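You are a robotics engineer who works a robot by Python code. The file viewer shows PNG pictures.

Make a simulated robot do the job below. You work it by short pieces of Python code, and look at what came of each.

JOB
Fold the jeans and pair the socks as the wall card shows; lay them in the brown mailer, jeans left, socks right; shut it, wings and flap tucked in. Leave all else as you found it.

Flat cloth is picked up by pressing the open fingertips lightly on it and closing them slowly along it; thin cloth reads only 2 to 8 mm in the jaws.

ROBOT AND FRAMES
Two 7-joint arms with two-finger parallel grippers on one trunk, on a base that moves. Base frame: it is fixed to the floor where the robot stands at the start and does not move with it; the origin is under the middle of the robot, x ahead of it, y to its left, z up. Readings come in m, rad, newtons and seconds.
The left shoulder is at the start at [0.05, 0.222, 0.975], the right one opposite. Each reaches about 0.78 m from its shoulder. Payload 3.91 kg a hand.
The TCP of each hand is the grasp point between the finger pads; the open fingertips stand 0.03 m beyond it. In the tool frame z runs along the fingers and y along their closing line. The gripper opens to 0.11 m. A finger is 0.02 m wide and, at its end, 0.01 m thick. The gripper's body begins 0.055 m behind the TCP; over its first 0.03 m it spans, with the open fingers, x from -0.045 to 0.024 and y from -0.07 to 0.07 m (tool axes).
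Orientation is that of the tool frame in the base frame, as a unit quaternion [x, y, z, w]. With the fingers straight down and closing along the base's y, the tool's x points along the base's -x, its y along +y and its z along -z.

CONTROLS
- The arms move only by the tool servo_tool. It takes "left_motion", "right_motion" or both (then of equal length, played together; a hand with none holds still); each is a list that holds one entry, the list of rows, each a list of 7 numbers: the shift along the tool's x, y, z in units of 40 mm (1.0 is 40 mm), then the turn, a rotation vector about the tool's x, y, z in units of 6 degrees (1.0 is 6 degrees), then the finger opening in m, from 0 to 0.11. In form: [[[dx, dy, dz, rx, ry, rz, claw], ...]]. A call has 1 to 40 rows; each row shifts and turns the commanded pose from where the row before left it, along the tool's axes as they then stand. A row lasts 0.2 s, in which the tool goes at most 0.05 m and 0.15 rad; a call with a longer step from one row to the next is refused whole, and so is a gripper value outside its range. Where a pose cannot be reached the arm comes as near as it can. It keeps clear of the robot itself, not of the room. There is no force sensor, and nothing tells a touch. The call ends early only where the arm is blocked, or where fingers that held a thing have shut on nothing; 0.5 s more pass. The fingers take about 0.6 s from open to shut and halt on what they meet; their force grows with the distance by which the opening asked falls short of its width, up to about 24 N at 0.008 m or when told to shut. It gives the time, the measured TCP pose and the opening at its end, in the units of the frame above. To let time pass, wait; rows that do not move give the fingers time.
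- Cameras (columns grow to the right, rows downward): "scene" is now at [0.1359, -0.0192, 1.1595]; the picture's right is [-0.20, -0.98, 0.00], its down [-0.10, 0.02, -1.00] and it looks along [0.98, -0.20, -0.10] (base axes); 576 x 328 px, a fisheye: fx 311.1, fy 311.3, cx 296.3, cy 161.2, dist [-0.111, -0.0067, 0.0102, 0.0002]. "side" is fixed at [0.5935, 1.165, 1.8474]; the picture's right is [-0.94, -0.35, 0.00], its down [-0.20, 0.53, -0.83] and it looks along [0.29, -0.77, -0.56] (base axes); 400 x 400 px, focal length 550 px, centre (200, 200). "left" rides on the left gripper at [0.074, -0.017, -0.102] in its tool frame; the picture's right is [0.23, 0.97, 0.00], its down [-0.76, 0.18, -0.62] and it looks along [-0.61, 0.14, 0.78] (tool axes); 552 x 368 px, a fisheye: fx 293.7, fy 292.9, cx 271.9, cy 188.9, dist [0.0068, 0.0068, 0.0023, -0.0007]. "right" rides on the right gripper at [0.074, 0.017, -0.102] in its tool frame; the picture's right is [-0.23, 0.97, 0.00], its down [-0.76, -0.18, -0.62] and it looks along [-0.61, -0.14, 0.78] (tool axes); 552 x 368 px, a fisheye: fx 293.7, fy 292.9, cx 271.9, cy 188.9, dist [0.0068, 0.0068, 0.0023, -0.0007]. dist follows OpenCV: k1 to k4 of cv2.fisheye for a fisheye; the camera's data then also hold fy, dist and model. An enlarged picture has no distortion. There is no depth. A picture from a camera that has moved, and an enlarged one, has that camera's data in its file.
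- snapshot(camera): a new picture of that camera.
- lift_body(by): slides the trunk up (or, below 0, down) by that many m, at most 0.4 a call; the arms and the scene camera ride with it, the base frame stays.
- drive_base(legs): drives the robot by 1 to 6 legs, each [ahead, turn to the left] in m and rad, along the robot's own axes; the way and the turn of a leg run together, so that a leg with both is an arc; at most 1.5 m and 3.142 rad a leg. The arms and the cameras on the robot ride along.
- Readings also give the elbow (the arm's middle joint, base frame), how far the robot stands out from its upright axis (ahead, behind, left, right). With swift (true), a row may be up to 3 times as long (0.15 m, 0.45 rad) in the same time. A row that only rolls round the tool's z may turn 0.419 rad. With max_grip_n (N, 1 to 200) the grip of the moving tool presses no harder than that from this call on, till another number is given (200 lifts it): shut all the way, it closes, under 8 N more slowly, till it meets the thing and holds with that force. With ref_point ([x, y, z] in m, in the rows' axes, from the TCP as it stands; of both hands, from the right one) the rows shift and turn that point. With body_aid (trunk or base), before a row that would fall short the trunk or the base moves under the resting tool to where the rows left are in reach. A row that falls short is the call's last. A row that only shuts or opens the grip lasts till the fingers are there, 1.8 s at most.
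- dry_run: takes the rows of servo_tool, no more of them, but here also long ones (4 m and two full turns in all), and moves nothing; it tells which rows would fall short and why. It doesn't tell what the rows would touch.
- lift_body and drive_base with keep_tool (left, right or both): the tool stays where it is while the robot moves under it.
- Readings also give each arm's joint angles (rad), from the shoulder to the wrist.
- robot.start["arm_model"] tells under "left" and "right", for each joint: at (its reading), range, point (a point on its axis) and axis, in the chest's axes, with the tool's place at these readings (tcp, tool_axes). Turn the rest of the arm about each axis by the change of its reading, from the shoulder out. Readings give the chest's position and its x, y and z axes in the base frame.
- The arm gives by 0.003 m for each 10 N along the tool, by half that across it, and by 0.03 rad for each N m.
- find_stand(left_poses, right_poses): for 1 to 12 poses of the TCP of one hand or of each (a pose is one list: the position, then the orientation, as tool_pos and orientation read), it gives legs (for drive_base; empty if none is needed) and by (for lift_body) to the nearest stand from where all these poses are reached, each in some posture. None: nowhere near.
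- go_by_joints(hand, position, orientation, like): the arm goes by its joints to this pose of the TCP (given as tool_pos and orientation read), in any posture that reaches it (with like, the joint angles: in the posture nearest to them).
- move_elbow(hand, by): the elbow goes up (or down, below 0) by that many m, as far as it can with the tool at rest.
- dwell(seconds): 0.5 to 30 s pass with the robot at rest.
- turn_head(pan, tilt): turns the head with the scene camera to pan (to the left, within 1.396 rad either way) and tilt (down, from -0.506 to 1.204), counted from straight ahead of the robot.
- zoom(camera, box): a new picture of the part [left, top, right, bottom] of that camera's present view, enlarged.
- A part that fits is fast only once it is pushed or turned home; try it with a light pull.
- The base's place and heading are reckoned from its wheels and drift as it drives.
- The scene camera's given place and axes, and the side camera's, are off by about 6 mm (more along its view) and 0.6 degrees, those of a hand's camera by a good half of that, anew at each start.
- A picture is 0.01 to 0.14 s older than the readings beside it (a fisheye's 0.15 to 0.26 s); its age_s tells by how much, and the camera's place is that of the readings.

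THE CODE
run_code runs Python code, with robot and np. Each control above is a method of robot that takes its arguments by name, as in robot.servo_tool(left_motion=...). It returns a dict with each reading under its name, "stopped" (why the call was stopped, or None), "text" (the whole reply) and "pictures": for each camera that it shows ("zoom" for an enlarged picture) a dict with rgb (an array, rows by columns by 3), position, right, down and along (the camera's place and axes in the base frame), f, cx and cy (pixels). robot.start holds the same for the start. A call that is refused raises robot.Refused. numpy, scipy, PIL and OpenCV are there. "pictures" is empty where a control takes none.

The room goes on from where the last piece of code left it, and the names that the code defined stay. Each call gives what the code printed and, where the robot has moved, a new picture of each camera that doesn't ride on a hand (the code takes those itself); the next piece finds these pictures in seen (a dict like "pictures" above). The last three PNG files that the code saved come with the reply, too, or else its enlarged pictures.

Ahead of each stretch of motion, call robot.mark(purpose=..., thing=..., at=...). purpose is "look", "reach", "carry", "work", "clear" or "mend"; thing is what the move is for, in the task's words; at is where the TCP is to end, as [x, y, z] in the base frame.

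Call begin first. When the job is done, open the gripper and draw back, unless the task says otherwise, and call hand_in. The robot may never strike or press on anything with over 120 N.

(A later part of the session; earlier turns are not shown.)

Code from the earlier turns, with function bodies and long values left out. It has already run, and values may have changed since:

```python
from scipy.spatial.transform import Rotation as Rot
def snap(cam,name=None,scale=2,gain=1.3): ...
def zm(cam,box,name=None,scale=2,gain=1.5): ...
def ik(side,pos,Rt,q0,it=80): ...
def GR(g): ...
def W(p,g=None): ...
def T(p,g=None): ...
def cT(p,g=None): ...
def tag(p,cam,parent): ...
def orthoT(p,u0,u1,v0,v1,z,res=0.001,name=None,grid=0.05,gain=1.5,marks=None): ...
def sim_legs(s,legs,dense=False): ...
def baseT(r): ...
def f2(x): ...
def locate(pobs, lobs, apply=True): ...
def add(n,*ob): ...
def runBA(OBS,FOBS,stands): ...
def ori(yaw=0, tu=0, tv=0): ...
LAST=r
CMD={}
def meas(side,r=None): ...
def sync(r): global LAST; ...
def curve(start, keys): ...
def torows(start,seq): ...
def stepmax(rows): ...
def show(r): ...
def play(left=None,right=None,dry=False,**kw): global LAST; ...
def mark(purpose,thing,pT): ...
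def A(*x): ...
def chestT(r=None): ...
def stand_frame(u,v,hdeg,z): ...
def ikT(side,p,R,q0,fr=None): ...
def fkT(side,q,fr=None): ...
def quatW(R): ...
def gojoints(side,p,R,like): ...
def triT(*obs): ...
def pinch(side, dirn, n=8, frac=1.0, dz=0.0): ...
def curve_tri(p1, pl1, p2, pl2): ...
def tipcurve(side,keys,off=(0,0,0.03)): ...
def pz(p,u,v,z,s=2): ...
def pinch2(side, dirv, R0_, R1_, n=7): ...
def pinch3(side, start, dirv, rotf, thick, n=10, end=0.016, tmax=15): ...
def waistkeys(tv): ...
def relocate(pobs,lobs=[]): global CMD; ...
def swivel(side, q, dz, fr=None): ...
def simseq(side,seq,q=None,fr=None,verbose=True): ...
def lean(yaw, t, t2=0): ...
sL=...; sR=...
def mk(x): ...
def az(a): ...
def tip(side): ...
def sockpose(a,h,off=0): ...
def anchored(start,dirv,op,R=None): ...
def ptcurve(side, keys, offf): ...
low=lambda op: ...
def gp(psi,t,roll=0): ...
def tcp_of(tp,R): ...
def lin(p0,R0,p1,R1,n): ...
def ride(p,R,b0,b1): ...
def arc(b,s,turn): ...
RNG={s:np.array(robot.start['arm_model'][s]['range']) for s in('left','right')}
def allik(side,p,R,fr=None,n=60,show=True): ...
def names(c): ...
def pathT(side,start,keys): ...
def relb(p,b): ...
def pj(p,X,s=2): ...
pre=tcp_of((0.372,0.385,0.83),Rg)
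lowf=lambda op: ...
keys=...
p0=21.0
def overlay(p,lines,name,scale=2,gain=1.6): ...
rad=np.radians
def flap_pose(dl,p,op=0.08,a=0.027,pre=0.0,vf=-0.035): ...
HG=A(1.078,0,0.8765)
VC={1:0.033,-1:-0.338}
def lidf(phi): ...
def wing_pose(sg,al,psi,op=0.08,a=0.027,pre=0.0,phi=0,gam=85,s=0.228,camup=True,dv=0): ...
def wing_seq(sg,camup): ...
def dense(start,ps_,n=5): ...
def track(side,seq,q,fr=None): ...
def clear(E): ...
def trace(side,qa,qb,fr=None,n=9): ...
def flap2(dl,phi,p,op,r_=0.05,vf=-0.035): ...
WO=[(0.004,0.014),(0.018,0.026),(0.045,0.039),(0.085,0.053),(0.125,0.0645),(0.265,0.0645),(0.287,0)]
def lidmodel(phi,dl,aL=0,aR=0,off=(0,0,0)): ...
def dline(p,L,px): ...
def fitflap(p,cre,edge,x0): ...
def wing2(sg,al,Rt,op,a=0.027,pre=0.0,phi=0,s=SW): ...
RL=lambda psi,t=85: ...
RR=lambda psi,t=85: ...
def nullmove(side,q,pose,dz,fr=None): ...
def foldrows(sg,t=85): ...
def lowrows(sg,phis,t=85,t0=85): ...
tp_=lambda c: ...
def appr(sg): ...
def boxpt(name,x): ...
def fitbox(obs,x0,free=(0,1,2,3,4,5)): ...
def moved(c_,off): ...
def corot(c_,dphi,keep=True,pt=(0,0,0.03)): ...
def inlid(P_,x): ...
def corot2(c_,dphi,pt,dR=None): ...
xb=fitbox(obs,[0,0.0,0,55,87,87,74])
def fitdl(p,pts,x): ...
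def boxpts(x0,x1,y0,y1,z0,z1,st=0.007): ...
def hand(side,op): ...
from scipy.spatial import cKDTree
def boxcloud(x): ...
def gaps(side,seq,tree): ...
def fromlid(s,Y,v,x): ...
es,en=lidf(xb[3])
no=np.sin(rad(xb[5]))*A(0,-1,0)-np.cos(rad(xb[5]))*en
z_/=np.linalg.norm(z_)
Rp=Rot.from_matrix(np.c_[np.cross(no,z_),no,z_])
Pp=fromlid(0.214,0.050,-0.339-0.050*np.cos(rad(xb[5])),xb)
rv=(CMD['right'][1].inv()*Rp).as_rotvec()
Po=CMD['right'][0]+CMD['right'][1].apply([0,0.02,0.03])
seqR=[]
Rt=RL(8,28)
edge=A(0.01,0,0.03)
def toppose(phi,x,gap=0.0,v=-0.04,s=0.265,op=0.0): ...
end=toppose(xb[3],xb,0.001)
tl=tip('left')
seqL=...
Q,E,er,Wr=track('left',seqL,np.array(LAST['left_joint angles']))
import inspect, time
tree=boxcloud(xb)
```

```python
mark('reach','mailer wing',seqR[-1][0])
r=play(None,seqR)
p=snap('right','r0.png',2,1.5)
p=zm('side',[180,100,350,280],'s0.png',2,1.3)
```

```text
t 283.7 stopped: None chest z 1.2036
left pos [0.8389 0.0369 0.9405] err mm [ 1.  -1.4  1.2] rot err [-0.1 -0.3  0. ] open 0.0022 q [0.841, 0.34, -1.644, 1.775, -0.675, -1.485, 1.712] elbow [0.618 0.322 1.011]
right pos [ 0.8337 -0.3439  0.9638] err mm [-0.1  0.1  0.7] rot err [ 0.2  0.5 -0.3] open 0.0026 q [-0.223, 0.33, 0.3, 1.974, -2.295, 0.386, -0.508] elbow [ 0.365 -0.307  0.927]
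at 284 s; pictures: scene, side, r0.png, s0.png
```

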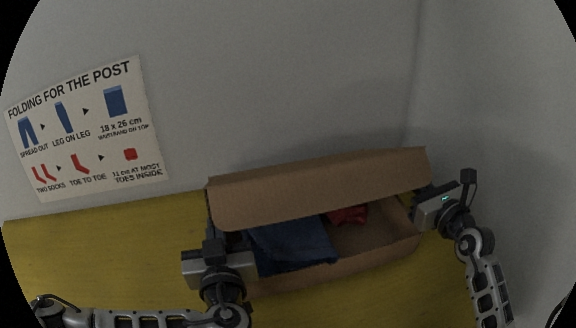

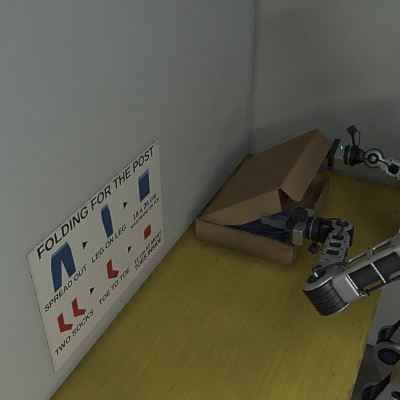

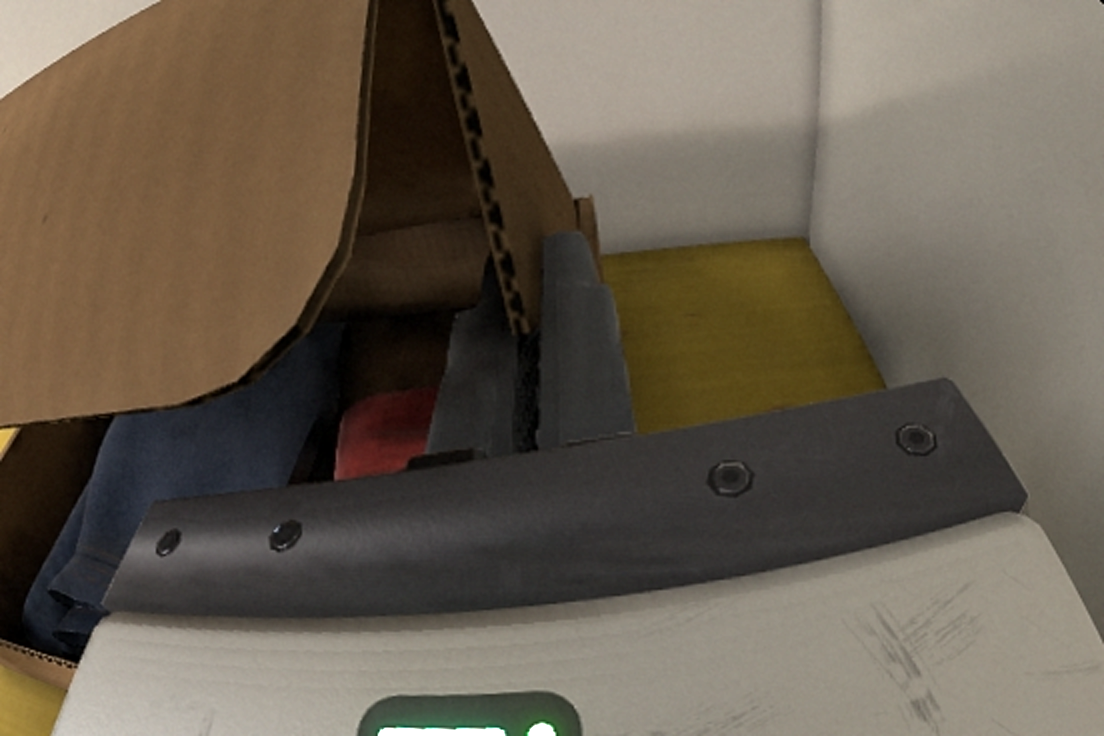

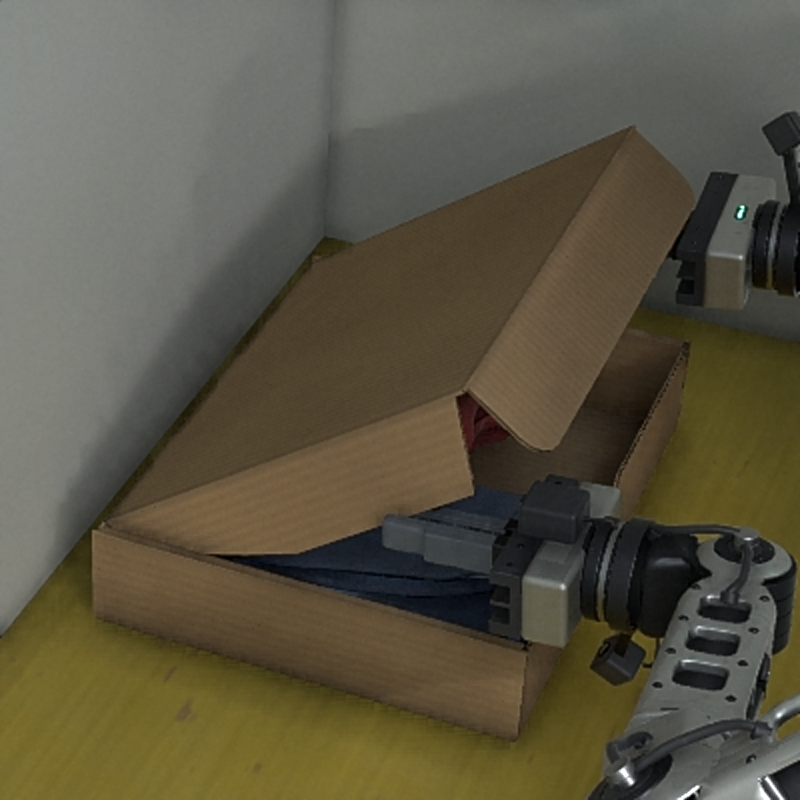

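```python
mark('reach','mailer lid',seqL[-1][0])
r=play(seqL,None)
pr=snap('right','r0.png',2,1.5)
pl=snap('left','l0.png',2,1.5)
ps=zm('side',[180,100,350,280],'s0.png',2,1.3)
```

```text
t 288.0 stopped: None chest z 1.2031
left pos [ 0.8493 -0.0395  1.0648] err mm [ 0.9 -0.7  0.6] rot err [-0.1 -0.2 -0. ] open 0.0 q [1.351, 0.063, -1.222, 1.559, 0.86, -1.721, 1.161] elbow [0.698 0.241 1.145]
right pos [ 0.8338 -0.3441  0.964 ] err mm [ 0.  -0.2  0.9] rot err [ 0.5  0.6 -0.5] open 0.0026 q [-0.22, 0.321, 0.305, 1.977, -2.302, 0.4, -0.501] elbow [ 0.366 -0.304  0.925]
at 288 s; pictures: scene, side, r0.png, l0.png, s0.png
```

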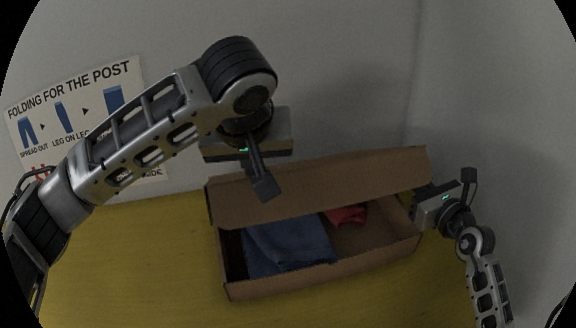

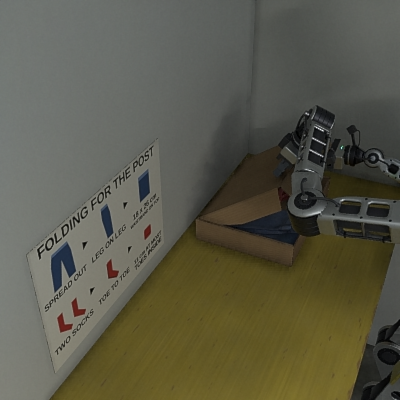

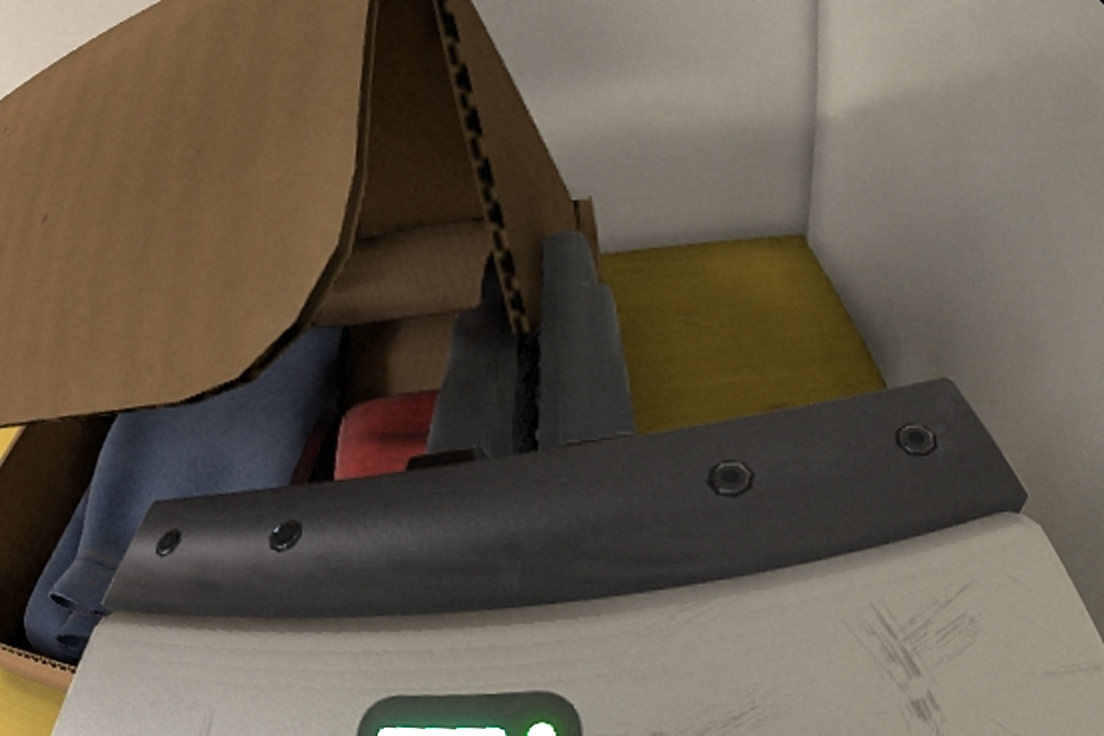

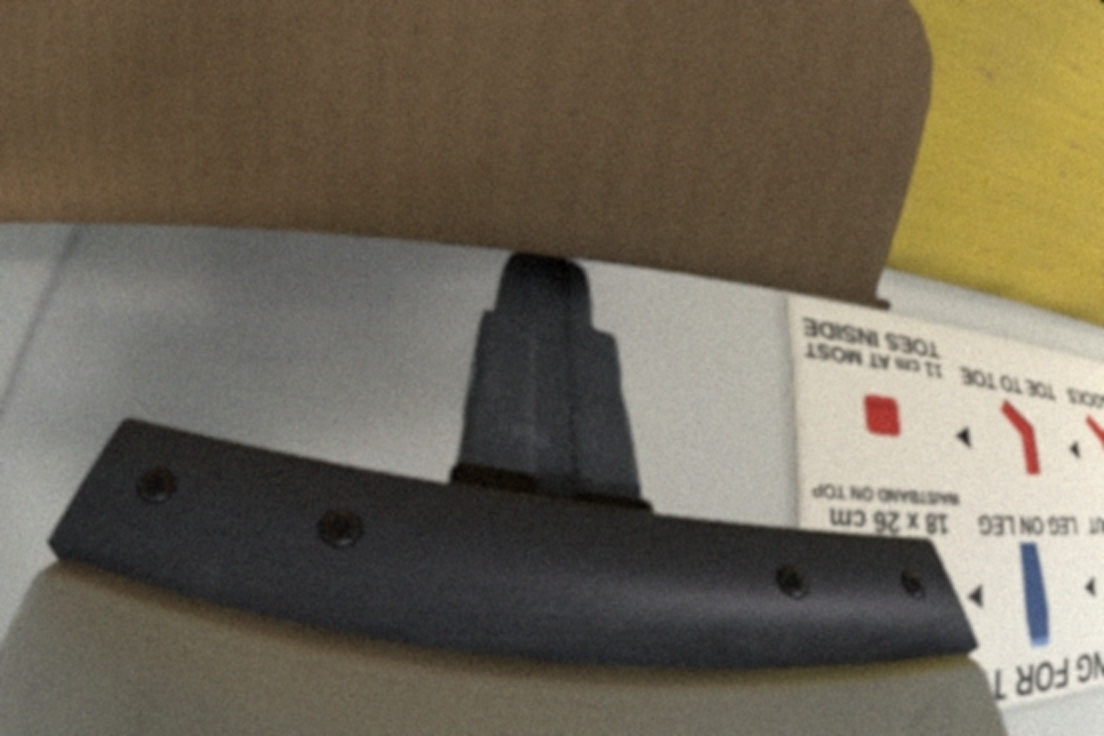

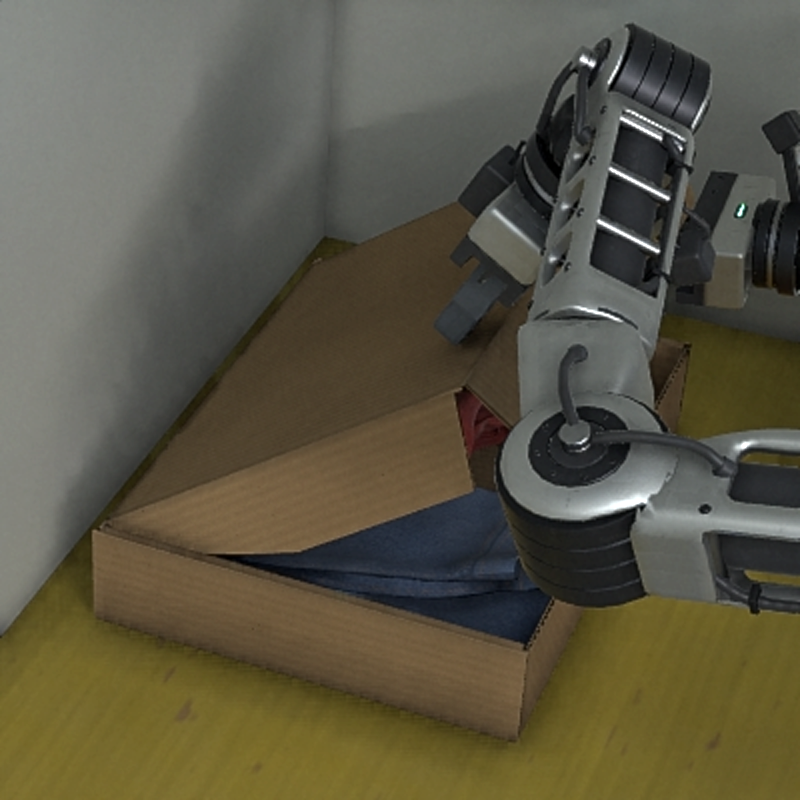

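```python
p1=zm('scene',[200,170,440,310],'a.png',2,2.0)
p2=zm('right',[100,130,280,260],'b.png',2,2.2)
print(edge, Rt.as_quat())
```

```text
[0.01 0.   0.03] [ 0.0677  0.9679 -0.0169  0.2413]
at 288 s; pictures: a.png, b.png
```

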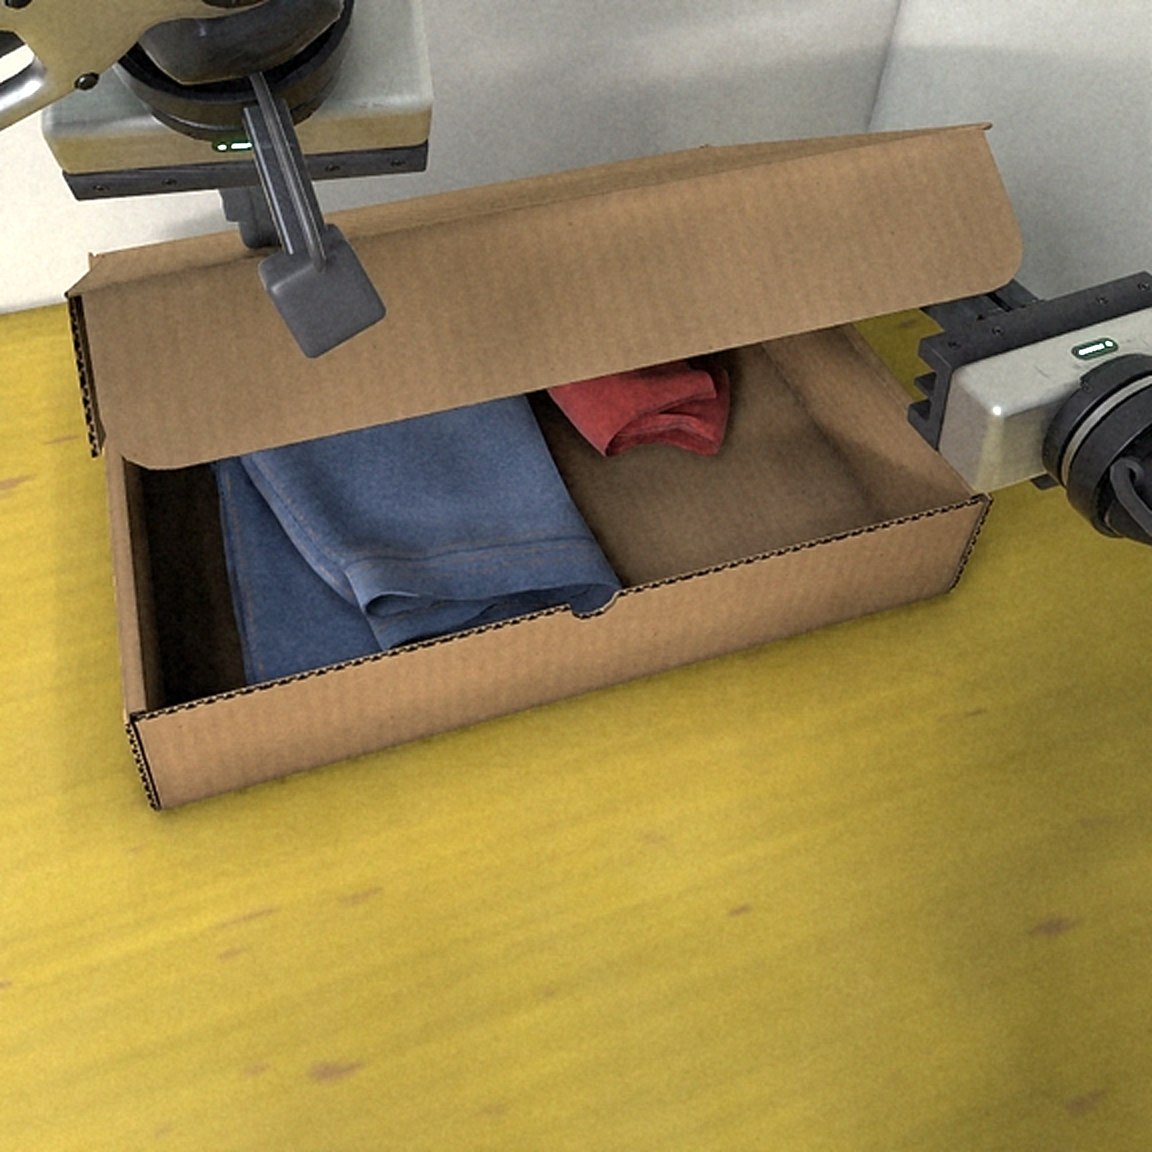

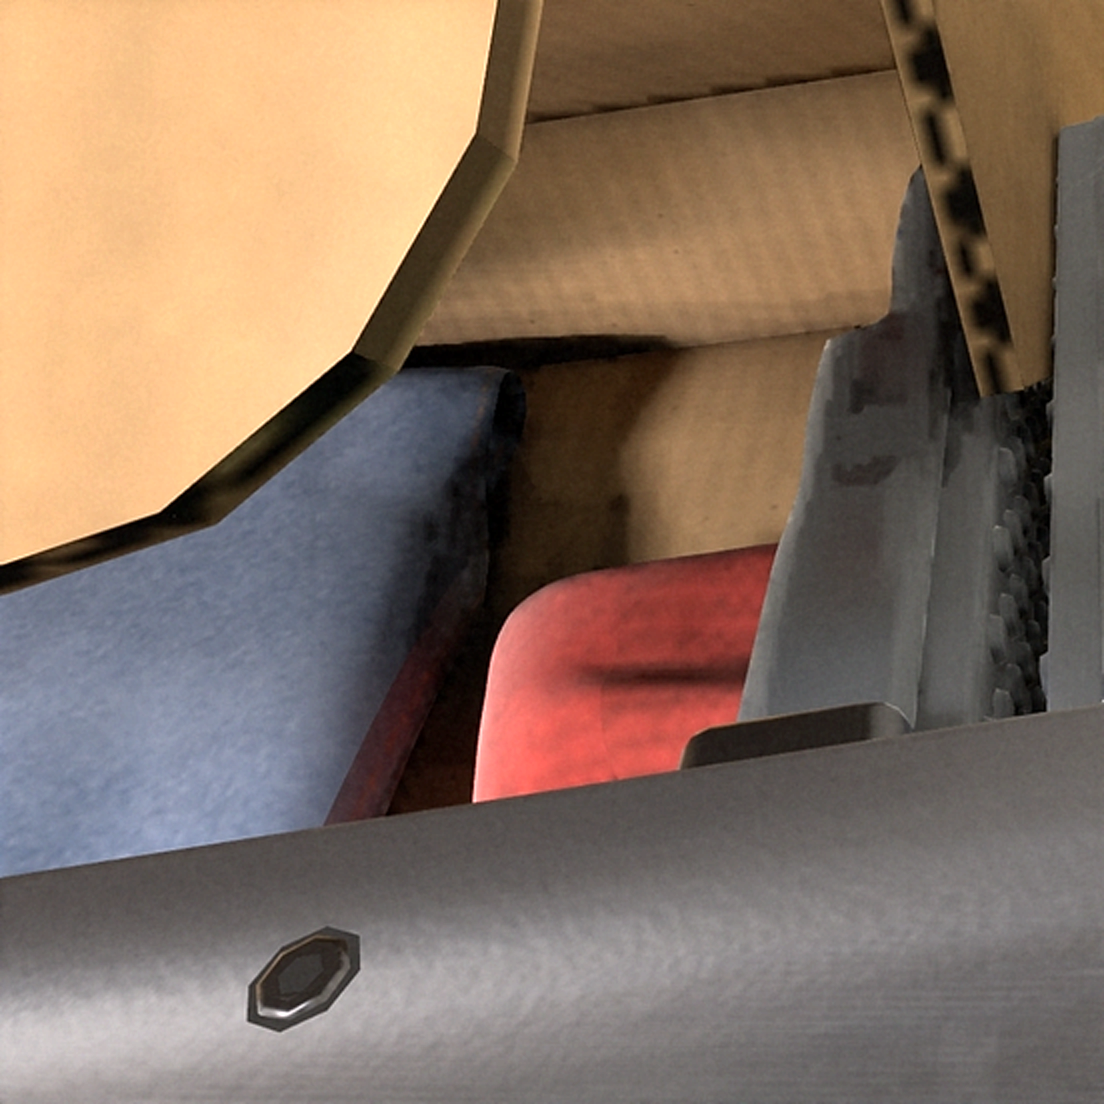

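```python
def boxT(P_,x):
    c=A(0.93,-0.155,0); return Rot.from_euler('z',x[2],degrees=True).apply(P_-c)+c+A(x[0],x[1],0)
CORN=np.array([[a,b,0.03] for a in(-0.0085,0.0085) for b in(-0.008,0.008)])
def flappose(phi,dl,r,x,R_,gap=0.0,v=-0.14,op=0.0):
    es,en=lidf(phi); th=rad(dl+phi); d_=A(-np.sin(th),0,np.cos(th)); n_=A(np.cos(th),0,np.sin(th))  # n_ outward
    Rz=Rot.from_euler('z',x[2],degrees=True)
    P_=boxT(HG+0.2935*es+r*d_+(0.0015+gap)*n_+A(0,v,0),x); n_=Rz.apply(n_)
    lead=(R_.apply(CORN-A(0,0,0.03))@n_).min()
    return (P_-lead*n_-R_.apply([0,0,0.03]),R_,op)
Rf=RR(17,78)
for ph,dl in((64,74),(66,74),(68,85),(70,95),(72,101),(74,102),(77,102),(79,101)):
    c=flappose(ph,dl,0.043,xb,Rf); es,en=lidf(ph); th=rad(ph+dl)
    tipf=boxT(HG+0.2935*es+0.066*A(-np.sin(th),0,np.cos(th)),xb)
    print(ph,dl,tp_(c).round(4),'flap tip',tipf[[0,2]].round(4),'left',tp_(toppose(ph,xb)).round(4))
print(CMD['right'][0],tp_(CMD['right']), ori(CMD['right'][1]) if 'ori' in globals() else '')
pre=flappose(64,74,0.043,xb,Rf,gap=0.010)
p0=tp_(CMD['right']); R0r=CMD['right'][1]
keys=[(1,p0,R0r,0.014),(2,p0+A(-0.008,0,-0.003),R0r,0.014),(4,A(0.805,-0.340,0.950),None,0.012),(6,A(0.752,-0.315,0.950),RR(8,84),0.006),(8,A(0.735,-0.245,0.962),None,0.0),(10,A(0.742,-0.170,0.976),None,0.0),(12,tp_(pre),Rf,0.0)]
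sR=tipcurve('right',keys)
phs=np.r_[54.35,54.35,54.35,54.35,54.6,55.5,57,59,61,62.7,63.7,64]
sL=[toppose(p_,xb,gap=(0.0005 if i==0 else 0.0)) for i,p_ in enumerate(phs)]
for i,(a,b) in enumerate(zip(sR,phs)):
    x=xb.copy(); x[3]=b; t_=boxcloud(x)
    print(i,tp_(a).round(3),gaps('right',[a],t_)[0],gaps('left',[sL[i]],t_)[0])
full=sR+[flappose(ph,dl,0.043,xb,Rf) for ph,dl in((66,74),(68,85),(70,95),(72,101),(74,102),(77,102),(79,101))]
Q,E,er,Wr=track('right',full,np.array(LAST['right_joint angles']))
print(Q.round(2)); print(E.round(3), er.max(), clear(E), Wr[:,2].min())
play(sL,sR,dry=True)
```

```text
64 74 [ 0.769  -0.1394  0.9783] flap tip [0.7596 0.9561] left [ 0.8387 -0.0408  0.9987]
66 74 [ 0.7658 -0.1394  0.9677] flap tip [0.757  0.9453] left [ 0.8347 -0.0408  0.9904]
68 85 [ 0.7703 -0.1394  0.9508] flap tip [0.7655 0.9276] left [ 0.831  -0.0408  0.9819]
70 95 [ 0.7761 -0.1394  0.9365] flap tip [0.7747 0.9131] left [ 0.8277 -0.0408  0.9732]
72 101 [ 0.7784 -0.1394  0.9251] flap tip [0.7804 0.9017] left [ 0.8246 -0.0407  0.9645]
74 102 [ 0.7771 -0.1394  0.9149] flap tip [0.7808 0.8916] left [ 0.8219 -0.0407  0.9557]
77 102 [ 0.7751 -0.1394  0.8996] flap tip [0.7804 0.8765] left [ 0.8183 -0.0407  0.9423]
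79 101 [ 0.7735 -0.1394  0.8895] flap tip [0.7794 0.8665] left [ 0.8163 -0.0407  0.9332]
Traceback (most recent call last):
  File "code154", line 15, in <module>
    print(CMD['right'][0],tp_(CMD['right']), ori(CMD['right'][1]) if 'ori' in globals() else '')
                                             ~~~^^^^^^^^^^^^^^^^^
  File "code18", line 8, in ori
    return Rot.from_euler('x',tv,degrees=True)*Rot.from_euler('y',-tu,degrees=True)*Rot.from_euler('z',yaw,degrees=True)*R0
                                                                                    ~~~~~~~~~~~~~~^^^^^^^^^^^^^^^^^^^^^^
ValueError: setting an array element with a sequence.
at 288 s; pictures: none, as the robot has not moved
```

```python
pre=flappose(64,74,0.043,xb,Rf,gap=0.010)
p0=tp_(CMD['right']); R0r=CMD['right'][1]
keys=[(1,p0,R0r,0.014),(2,p0+A(-0.008,0,-0.003),R0r,0.014),(4,A(0.805,-0.340,0.950),None,0.012),(6,A(0.752,-0.315,0.950),RR(8,84),0.006),(8,A(0.735,-0.245,0.962),None,0.0),(10,A(0.742,-0.170,0.976),None,0.0),(12,tp_(pre),Rf,0.0)]
sR=tipcurve('right',keys)
phs=np.r_[54.35,54.35,54.35,54.35,54.6,55.5,57,59,61,62.7,63.7,64]
sL=[toppose(p_,xb,gap=(0.0005 if i==0 else 0.0)) for i,p_ in enumerate(phs)]
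for i,(a,b) in enumerate(zip(sR,phs)):
    x=xb.copy(); x[3]=b; t_=boxcloud(x)
    print(i,tp_(a).round(3),gaps('right',[a],t_)[0],gaps('left',[sL[i]],t_)[0])
full=sR+[flappose(ph,dl,0.043,xb,Rf) for ph,dl in((66,74),(68,85),(70,95),(72,101),(74,102),(77,102),(79,101))]
Q,E,er,Wr=track('right',full,np.array(LAST['right_joint angles']))
print(Q.round(2)); print(E.round(3), er.max(), clear(E), Wr[:,2].min())
print(RNG)
r=play(sL,sR,dry=True)
```

```text
0 [ 0.864 -0.343  0.961] [  7  16  30 122] [  2  57  93 233]
1 [ 0.856 -0.343  0.958] [  6  19  34 119] [  2  56  93 232]
2 [ 0.834 -0.342  0.953] [  4  34  53 114] [  2  56  93 232]
3 [ 0.805 -0.34   0.95 ] [ 20  60  81 112] [  2  56  93 232]
4 [ 0.775 -0.332  0.95 ] [ 40  86 109 114] [  2  57  93 231]
5 [ 0.752 -0.315  0.95 ] [ 45 103 128 115] [  2  57  93 228]
6 [ 0.74  -0.284  0.954] [ 40 103 133 121] [  2  57  94 222]
7 [ 0.735 -0.245  0.962] [ 31  98 137 130] [  2  58  94 214]
8 [ 0.737 -0.204  0.969] [ 23  92 138 140] [  2  59  95 206]
9 [ 0.742 -0.17   0.976] [ 19  85 139 149] [  2  59  95 199]
10 [ 0.753 -0.149  0.982] [ 14  73 137 157] [  2  60  95 195]
11 [ 0.762 -0.139  0.985] [ 10  65 133 161] [  2  60  95 194]
[[-0.23  0.34  0.29  1.97 -2.28  0.37 -0.52]
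 [-0.26  0.35  0.3   1.98 -2.26  0.35 -0.52]
 [-0.36  0.38  0.3   2.02 -2.2   0.3  -0.54]
 [-0.5   0.45  0.31  2.08 -2.09  0.21 -0.55]
 [-0.65  0.53  0.31  2.15 -2.    0.11 -0.56]
 [-0.76  0.55  0.3   2.21 -1.97  0.04 -0.57]
 [-0.76  0.44  0.29  2.29 -2.03  0.15 -0.6 ]
 [-0.72  0.26  0.26  2.38 -2.17  0.32 -0.61]
 [-0.66  0.12  0.19  2.45 -2.33  0.47 -0.59]
 [-0.61  0.02  0.1   2.48 -2.47  0.58 -0.57]
 [-0.54 -0.04  0.05  2.48 -2.58  0.67 -0.54]
 [-0.49 -0.08  0.02  2.48 -2.64  0.73 -0.53]
 [-0.5  -0.06  0.02  2.42 -2.61  0.66 -0.55]
 [-0.5  -0.04  0.01  2.36 -2.58  0.6  -0.58]
 [-0.49 -0.02  0.    2.31 -2.56  0.55 -0.59]
 [-0.48 -0.   -0.01  2.27 -2.54  0.51 -0.61]
 [-0.49  0.02 -0.02  2.24 -2.51  0.46 -0.62]
 [-0.51  0.05 -0.03  2.19 -2.48  0.4  -0.64]
 [-0.51  0.07 -0.05  2.16 -2.46  0.35 -0.66]]
[[ 0.364 -0.31   0.928]
 [ 0.355 -0.311  0.93 ]
 [ 0.33  -0.32   0.939]
 [ 0.299 -0.339  0.961]
 [ 0.27  -0.36   0.989]
 [ 0.25  -0.367  1.009]
 [ 0.237 -0.336  0.997]
 [ 0.233 -0.288  0.976]
 [ 0.241 -0.243  0.958]
 [ 0.254 -0.212  0.948]
 [ 0.272 -0.195  0.937]
 [ 0.285 -0.182  0.932]
 [ 0.283 -0.188  0.932]
 [ 0.283 -0.194  0.932]
 [ 0.286 -0.2    0.931]
 [ 0.287 -0.205  0.93 ]
 [ 0.284 -0.21   0.932]
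 [ 0.281 -0.219  0.933]
 [ 0.28  -0.225  0.934]] 0.002022115203229357 (np.float64(0.07827570630691207), np.float64(0.12437095252562146)) 0.9352039465719084
{'left': array([[-1.1519,  2.9671],
       [-0.4014,  2.5656],
       [-2.5656,  2.5656],
       [ 0.0349,  2.5133],
       [-2.8623,  2.8623],
       [-2.0071,  2.0071],
       [-3.002 ,  3.002 ]]), 'right': array([[-1.1519,  2.9671],
       [-0.4014,  2.5656],
       [-2.5656,  2.5656],
       [ 0.0349,  2.5133],
       [-2.8623,  2.8623],
       [-2.0071,  2.0071],
       [-3.002 ,  3.002 ]])}
{'left_motion': (np.float64(0.0092), np.float64(0.0)), 'right_motion': (np.float64(0.041), np.float64(0.042))}
every row is in reach
at 288 s; pictures: scene, side
```

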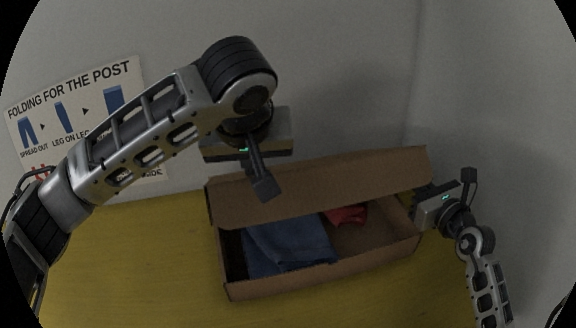

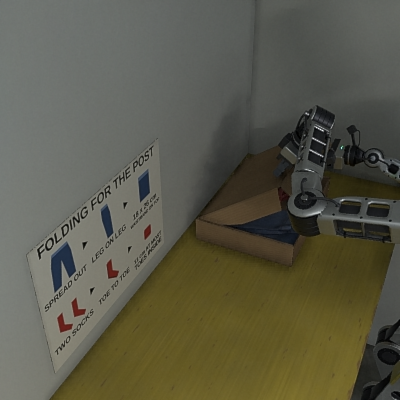

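```python
Rf=RR(14,78); VF=-0.165
pre=flappose(67,74,0.043,xb,Rf,gap=0.009,v=VF)
keys=[(1,p0,R0r,0.014),(2,p0+A(-0.008,0,-0.003),R0r,0.014),(4,A(0.805,-0.340,0.950),None,0.012),(6,A(0.752,-0.315,0.948),RR(8,84),0.006),(8,A(0.737,-0.252,0.954),None,0.0),(10,A(0.742,-0.190,0.963),None,0.0),(12,tp_(pre),Rf,0.0)]
sR=tipcurve('right',keys)
phs=np.r_[54.35,54.35,54.35,54.35,54.8,56.2,58.3,60.8,63.2,65.2,66.5,67]
sL=[toppose(p_,xb,gap=(0.0005 if i==0 else 0.0)) for i,p_ in enumerate(phs)]
gm=[]
for i,(a,b) in enumerate(zip(sR,phs)):
    x=xb.copy(); x[3]=b; t_=boxcloud(x); gm.append(gaps('right',[a],t_)[0])
print(np.array(gm).T)
Q,E,er,Wr=track('right',sR,np.array(LAST['right_joint angles']))
print(Q.max(0).round(2),Q.min(0).round(2),E[-1].round(3),clear(E))
if np.array(gm)[4:,0].min()>=7 and Q[:,3].max()<2.46:
    mark('work','mailer lid',sL[-1][0])
    r=play(sL,sR)
    pr=snap('right','r0.png',2,1.5)
    pl=snap('left','l0.png',2,1.5)
    ps=zm('side',[180,100,350,280],'s0.png',2,1.3)
```

```text
[[  7   6   4  20  40  43  35  25  19  16  13   9]
 [ 16  19  34  60  86 101 100  95  90  85  76  70]
 [ 30  34  53  81 109 126 130 134 136 139 137 134]
 [122 119 115 112 112 113 116 122 130 136 141 144]]
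[-0.23  0.56  0.31  2.45 -1.97  0.65 -0.52] [-0.76 -0.07  0.09  1.97 -2.56  0.03 -0.62] [ 0.272 -0.186  0.938] (np.float64(0.0763288874644726), np.float64(0.12437095252562146))
t 291.7 stopped: None chest z 1.2035
left pos [ 0.82   -0.0391  1.014 ] err mm [ 1.1 -0.3  1.4] rot err [-0. -0. -0.] open 0.0 q [1.246, 0.096, -1.299, 1.676, 0.782, -1.698, 1.255] elbow [0.69  0.25  1.113]
right pos [ 0.7293 -0.1709  0.9754] err mm [0.2 0.5 1.4] rot err [-0.1  0.5 -0.1] open 0.0 q [-0.538, -0.066, 0.079, 2.456, -2.588, 0.656, -0.548] elbow [ 0.273 -0.187  0.938]
at 292 s; pictures: scene, side, r0.png, l0.png, s0.png
```

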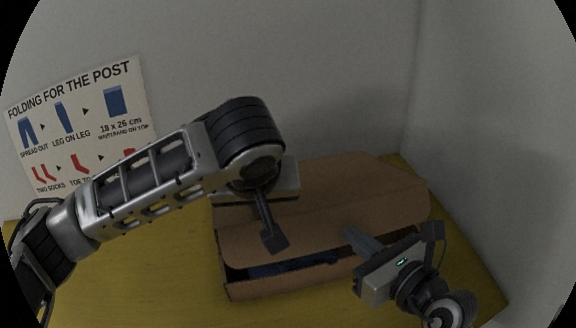

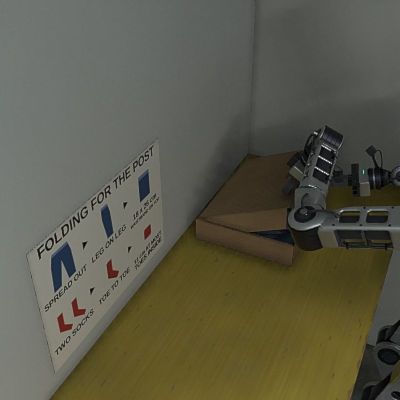

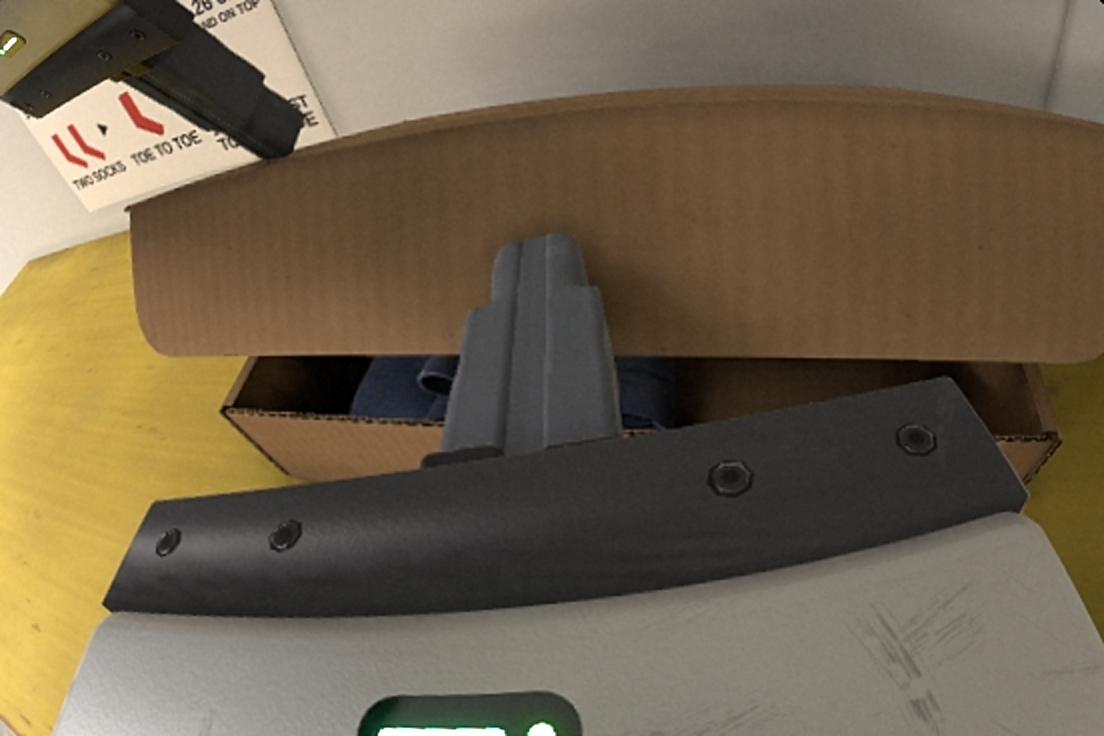

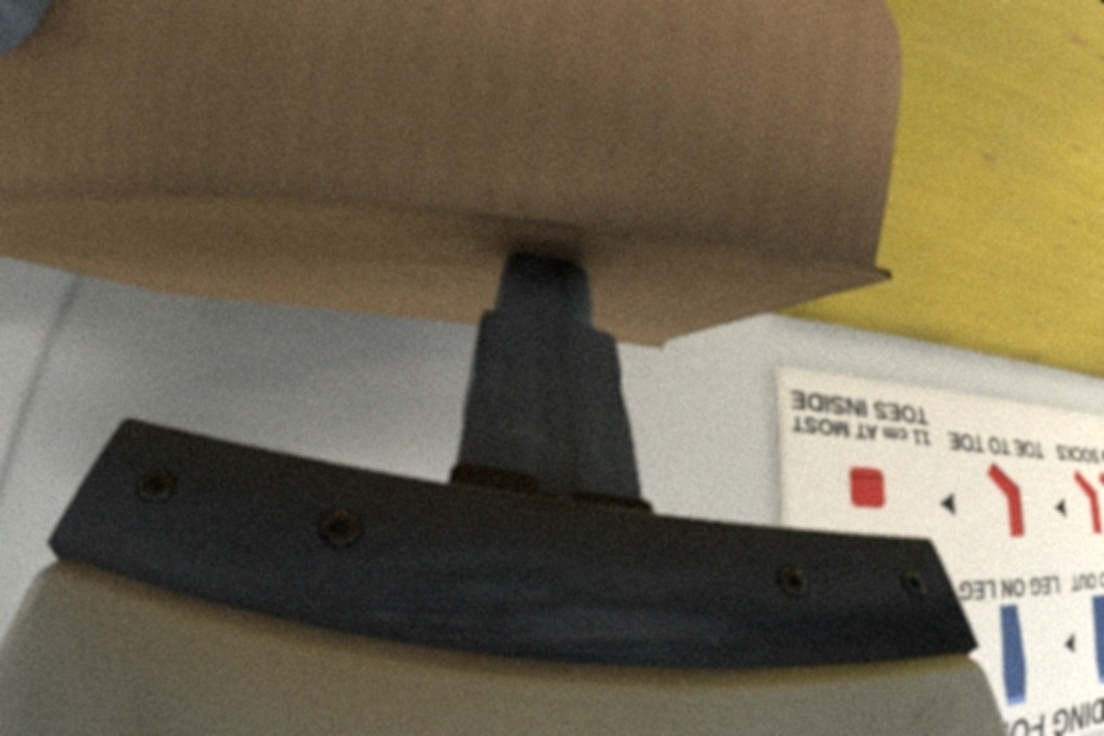

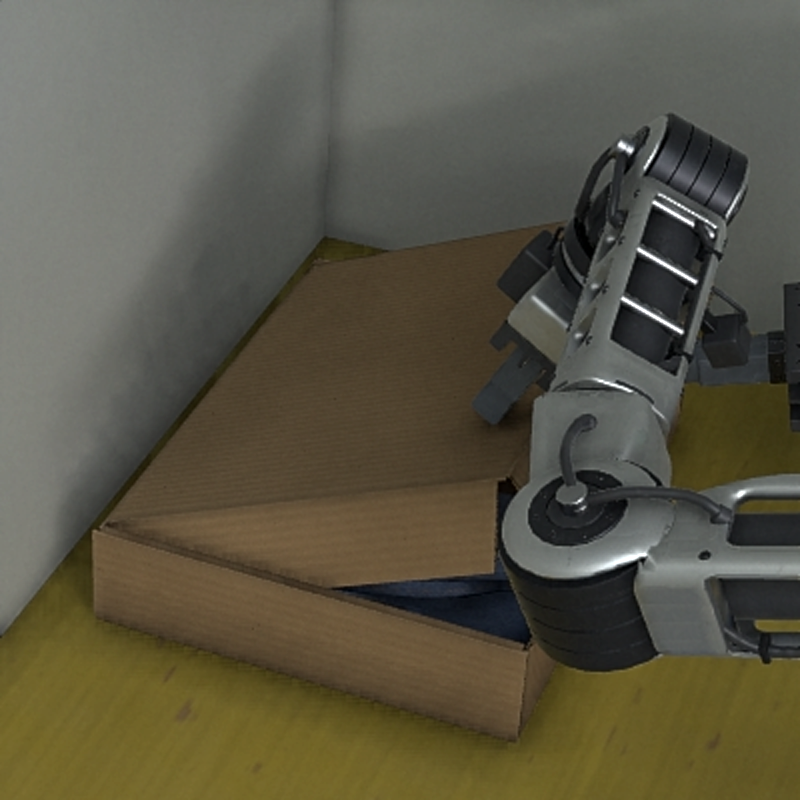

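```python
x0=xb.copy(); x0[3]=67
obs=[(pr,'FLtop',221,410),(pr,'FRtop',1061,440),(pr,'Lcr',126,209),(pl,'Lcr',889,273),(ps,'FLtop',527,646),(ps,'FLbot',517,740),(ps,'BLtop',94,531),(ps,'Lcr',512,480)]
x1=fitbox(obs,x0,free=(0,1,2,3))
x1r=fitbox(obs[:3],x0,free=(0,1,2,3))
print(fitdl(pr,[(200,355),(400,355),(700,358),(1000,362)],x1))
overlay(pr,list(lidmodel(x1[3],74,86,86,off=x1[:3]).values()),'ov.png')
```

```text
[-0.0102 -0.      0.3521 66.7061 85.6285 85.3602 74.    ] res mm [ 0.4  1.   2.2  0.   1.8  0.4 -0.5 -0.7  0.5  4.7  1.2 -0.4  0.5  1.7
 -4.3 -0.5]
[-0.0098  0.0021  0.2733 66.5886 85.6285 85.3602 74.    ] res mm [-0.8  0.3  0.1 -0.   0.7 -0.2]
(array([62.7436]), array([ 0.5852, -1.0611, -3.0874, -1.9431]))
at 292 s; pictures: ov.png
```

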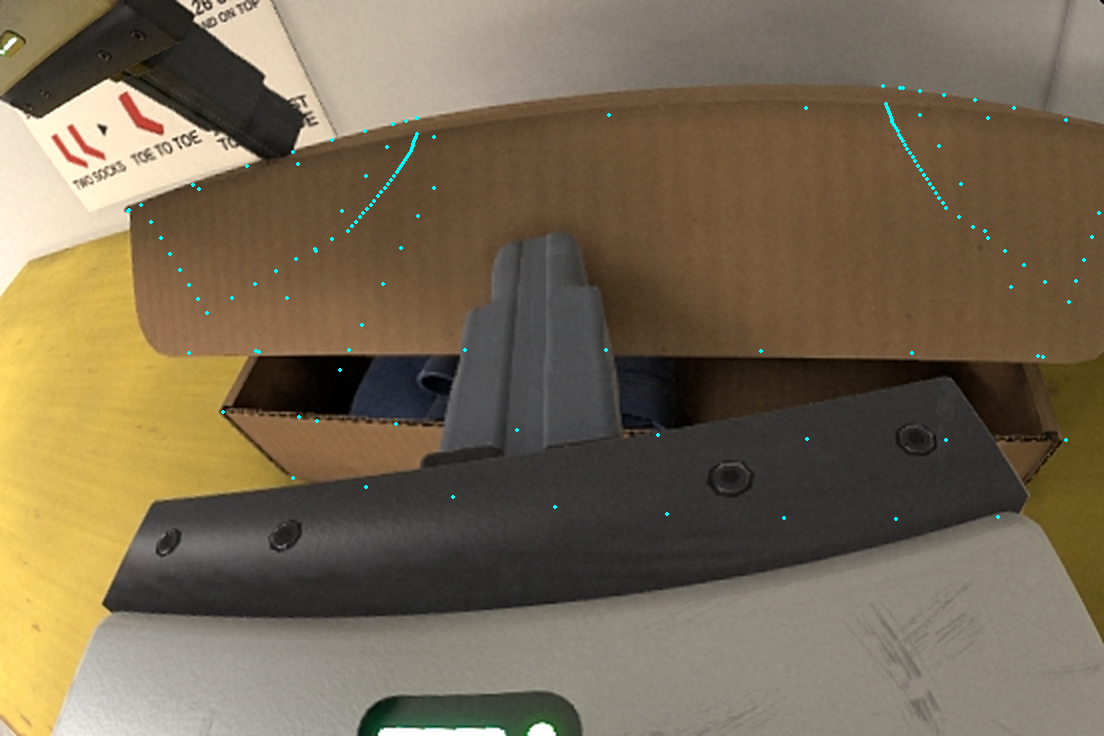

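```python
xb=A(-0.0102,0.001,0.2,67,86,86,74) if False else np.array([-0.0104,0.0005,0.15,67,86,86,74.])
plan=[(67.2,74,0.005),(67.8,77,0),(68.6,84,0),(69.7,91,0),(71.0,97,0),(72.5,101,0),(73.5,102.5,0),(74,103,0)]
sR=[flappose(ph,dl,0.043,xb,Rf,gap=g,v=VF) for ph,dl,g in plan]
sL=[toppose(ph,xb) for ph,dl,g in plan]
for a,b in zip(sR,sL): print(tp_(a).round(4),tp_(b).round(4))
mark('work','mailer flap',sR[-1][0])
r=play(sL,sR)
pr=snap('right','r0.png',2,1.5)
pc=zm('scene',[200,150,460,320],'a.png',2,2.0)
ps=zm('side',[180,100,350,280],'s0.png',2,1.3)
```

```text
[ 0.7609 -0.1649  0.9642] [ 0.8323 -0.041   0.9853]
[ 0.7658 -0.1649  0.956 ] [ 0.8313 -0.041   0.9827]
[ 0.7697 -0.1649  0.9479] [ 0.8299 -0.041   0.9793]
[ 0.774  -0.1649  0.9392] [ 0.828  -0.041   0.9745]
[ 0.7778 -0.1649  0.9307] [ 0.826  -0.041   0.9689]
[ 0.7787 -0.1649  0.9225] [ 0.8238 -0.041   0.9623]
[ 0.7787 -0.1649  0.9173] [ 0.8224 -0.041   0.9579]
[ 0.7786 -0.1649  0.9147] [ 0.8217 -0.041   0.9557]
t 293.6 stopped: None chest z 1.2035
left pos [ 0.8087 -0.0399  0.9834] err mm [ 0.9 -0.9  1.2] rot err [-0. -0. -0.] open 0.0 q [1.185, 0.106, -1.344, 1.702, 0.724, -1.669, 1.288] elbow [0.683 0.254 1.096]
right pos [ 0.7491 -0.1723  0.9231] err mm [-1.  -0.3  2.2] rot err [-0.1  0.3 -0.3] open 0.0 q [-0.503, -0.002, 0.049, 2.248, -2.503, 0.478, -0.621] elbow [ 0.282 -0.206  0.933]
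at 294 s; pictures: scene, side, r0.png, a.png, s0.png
```

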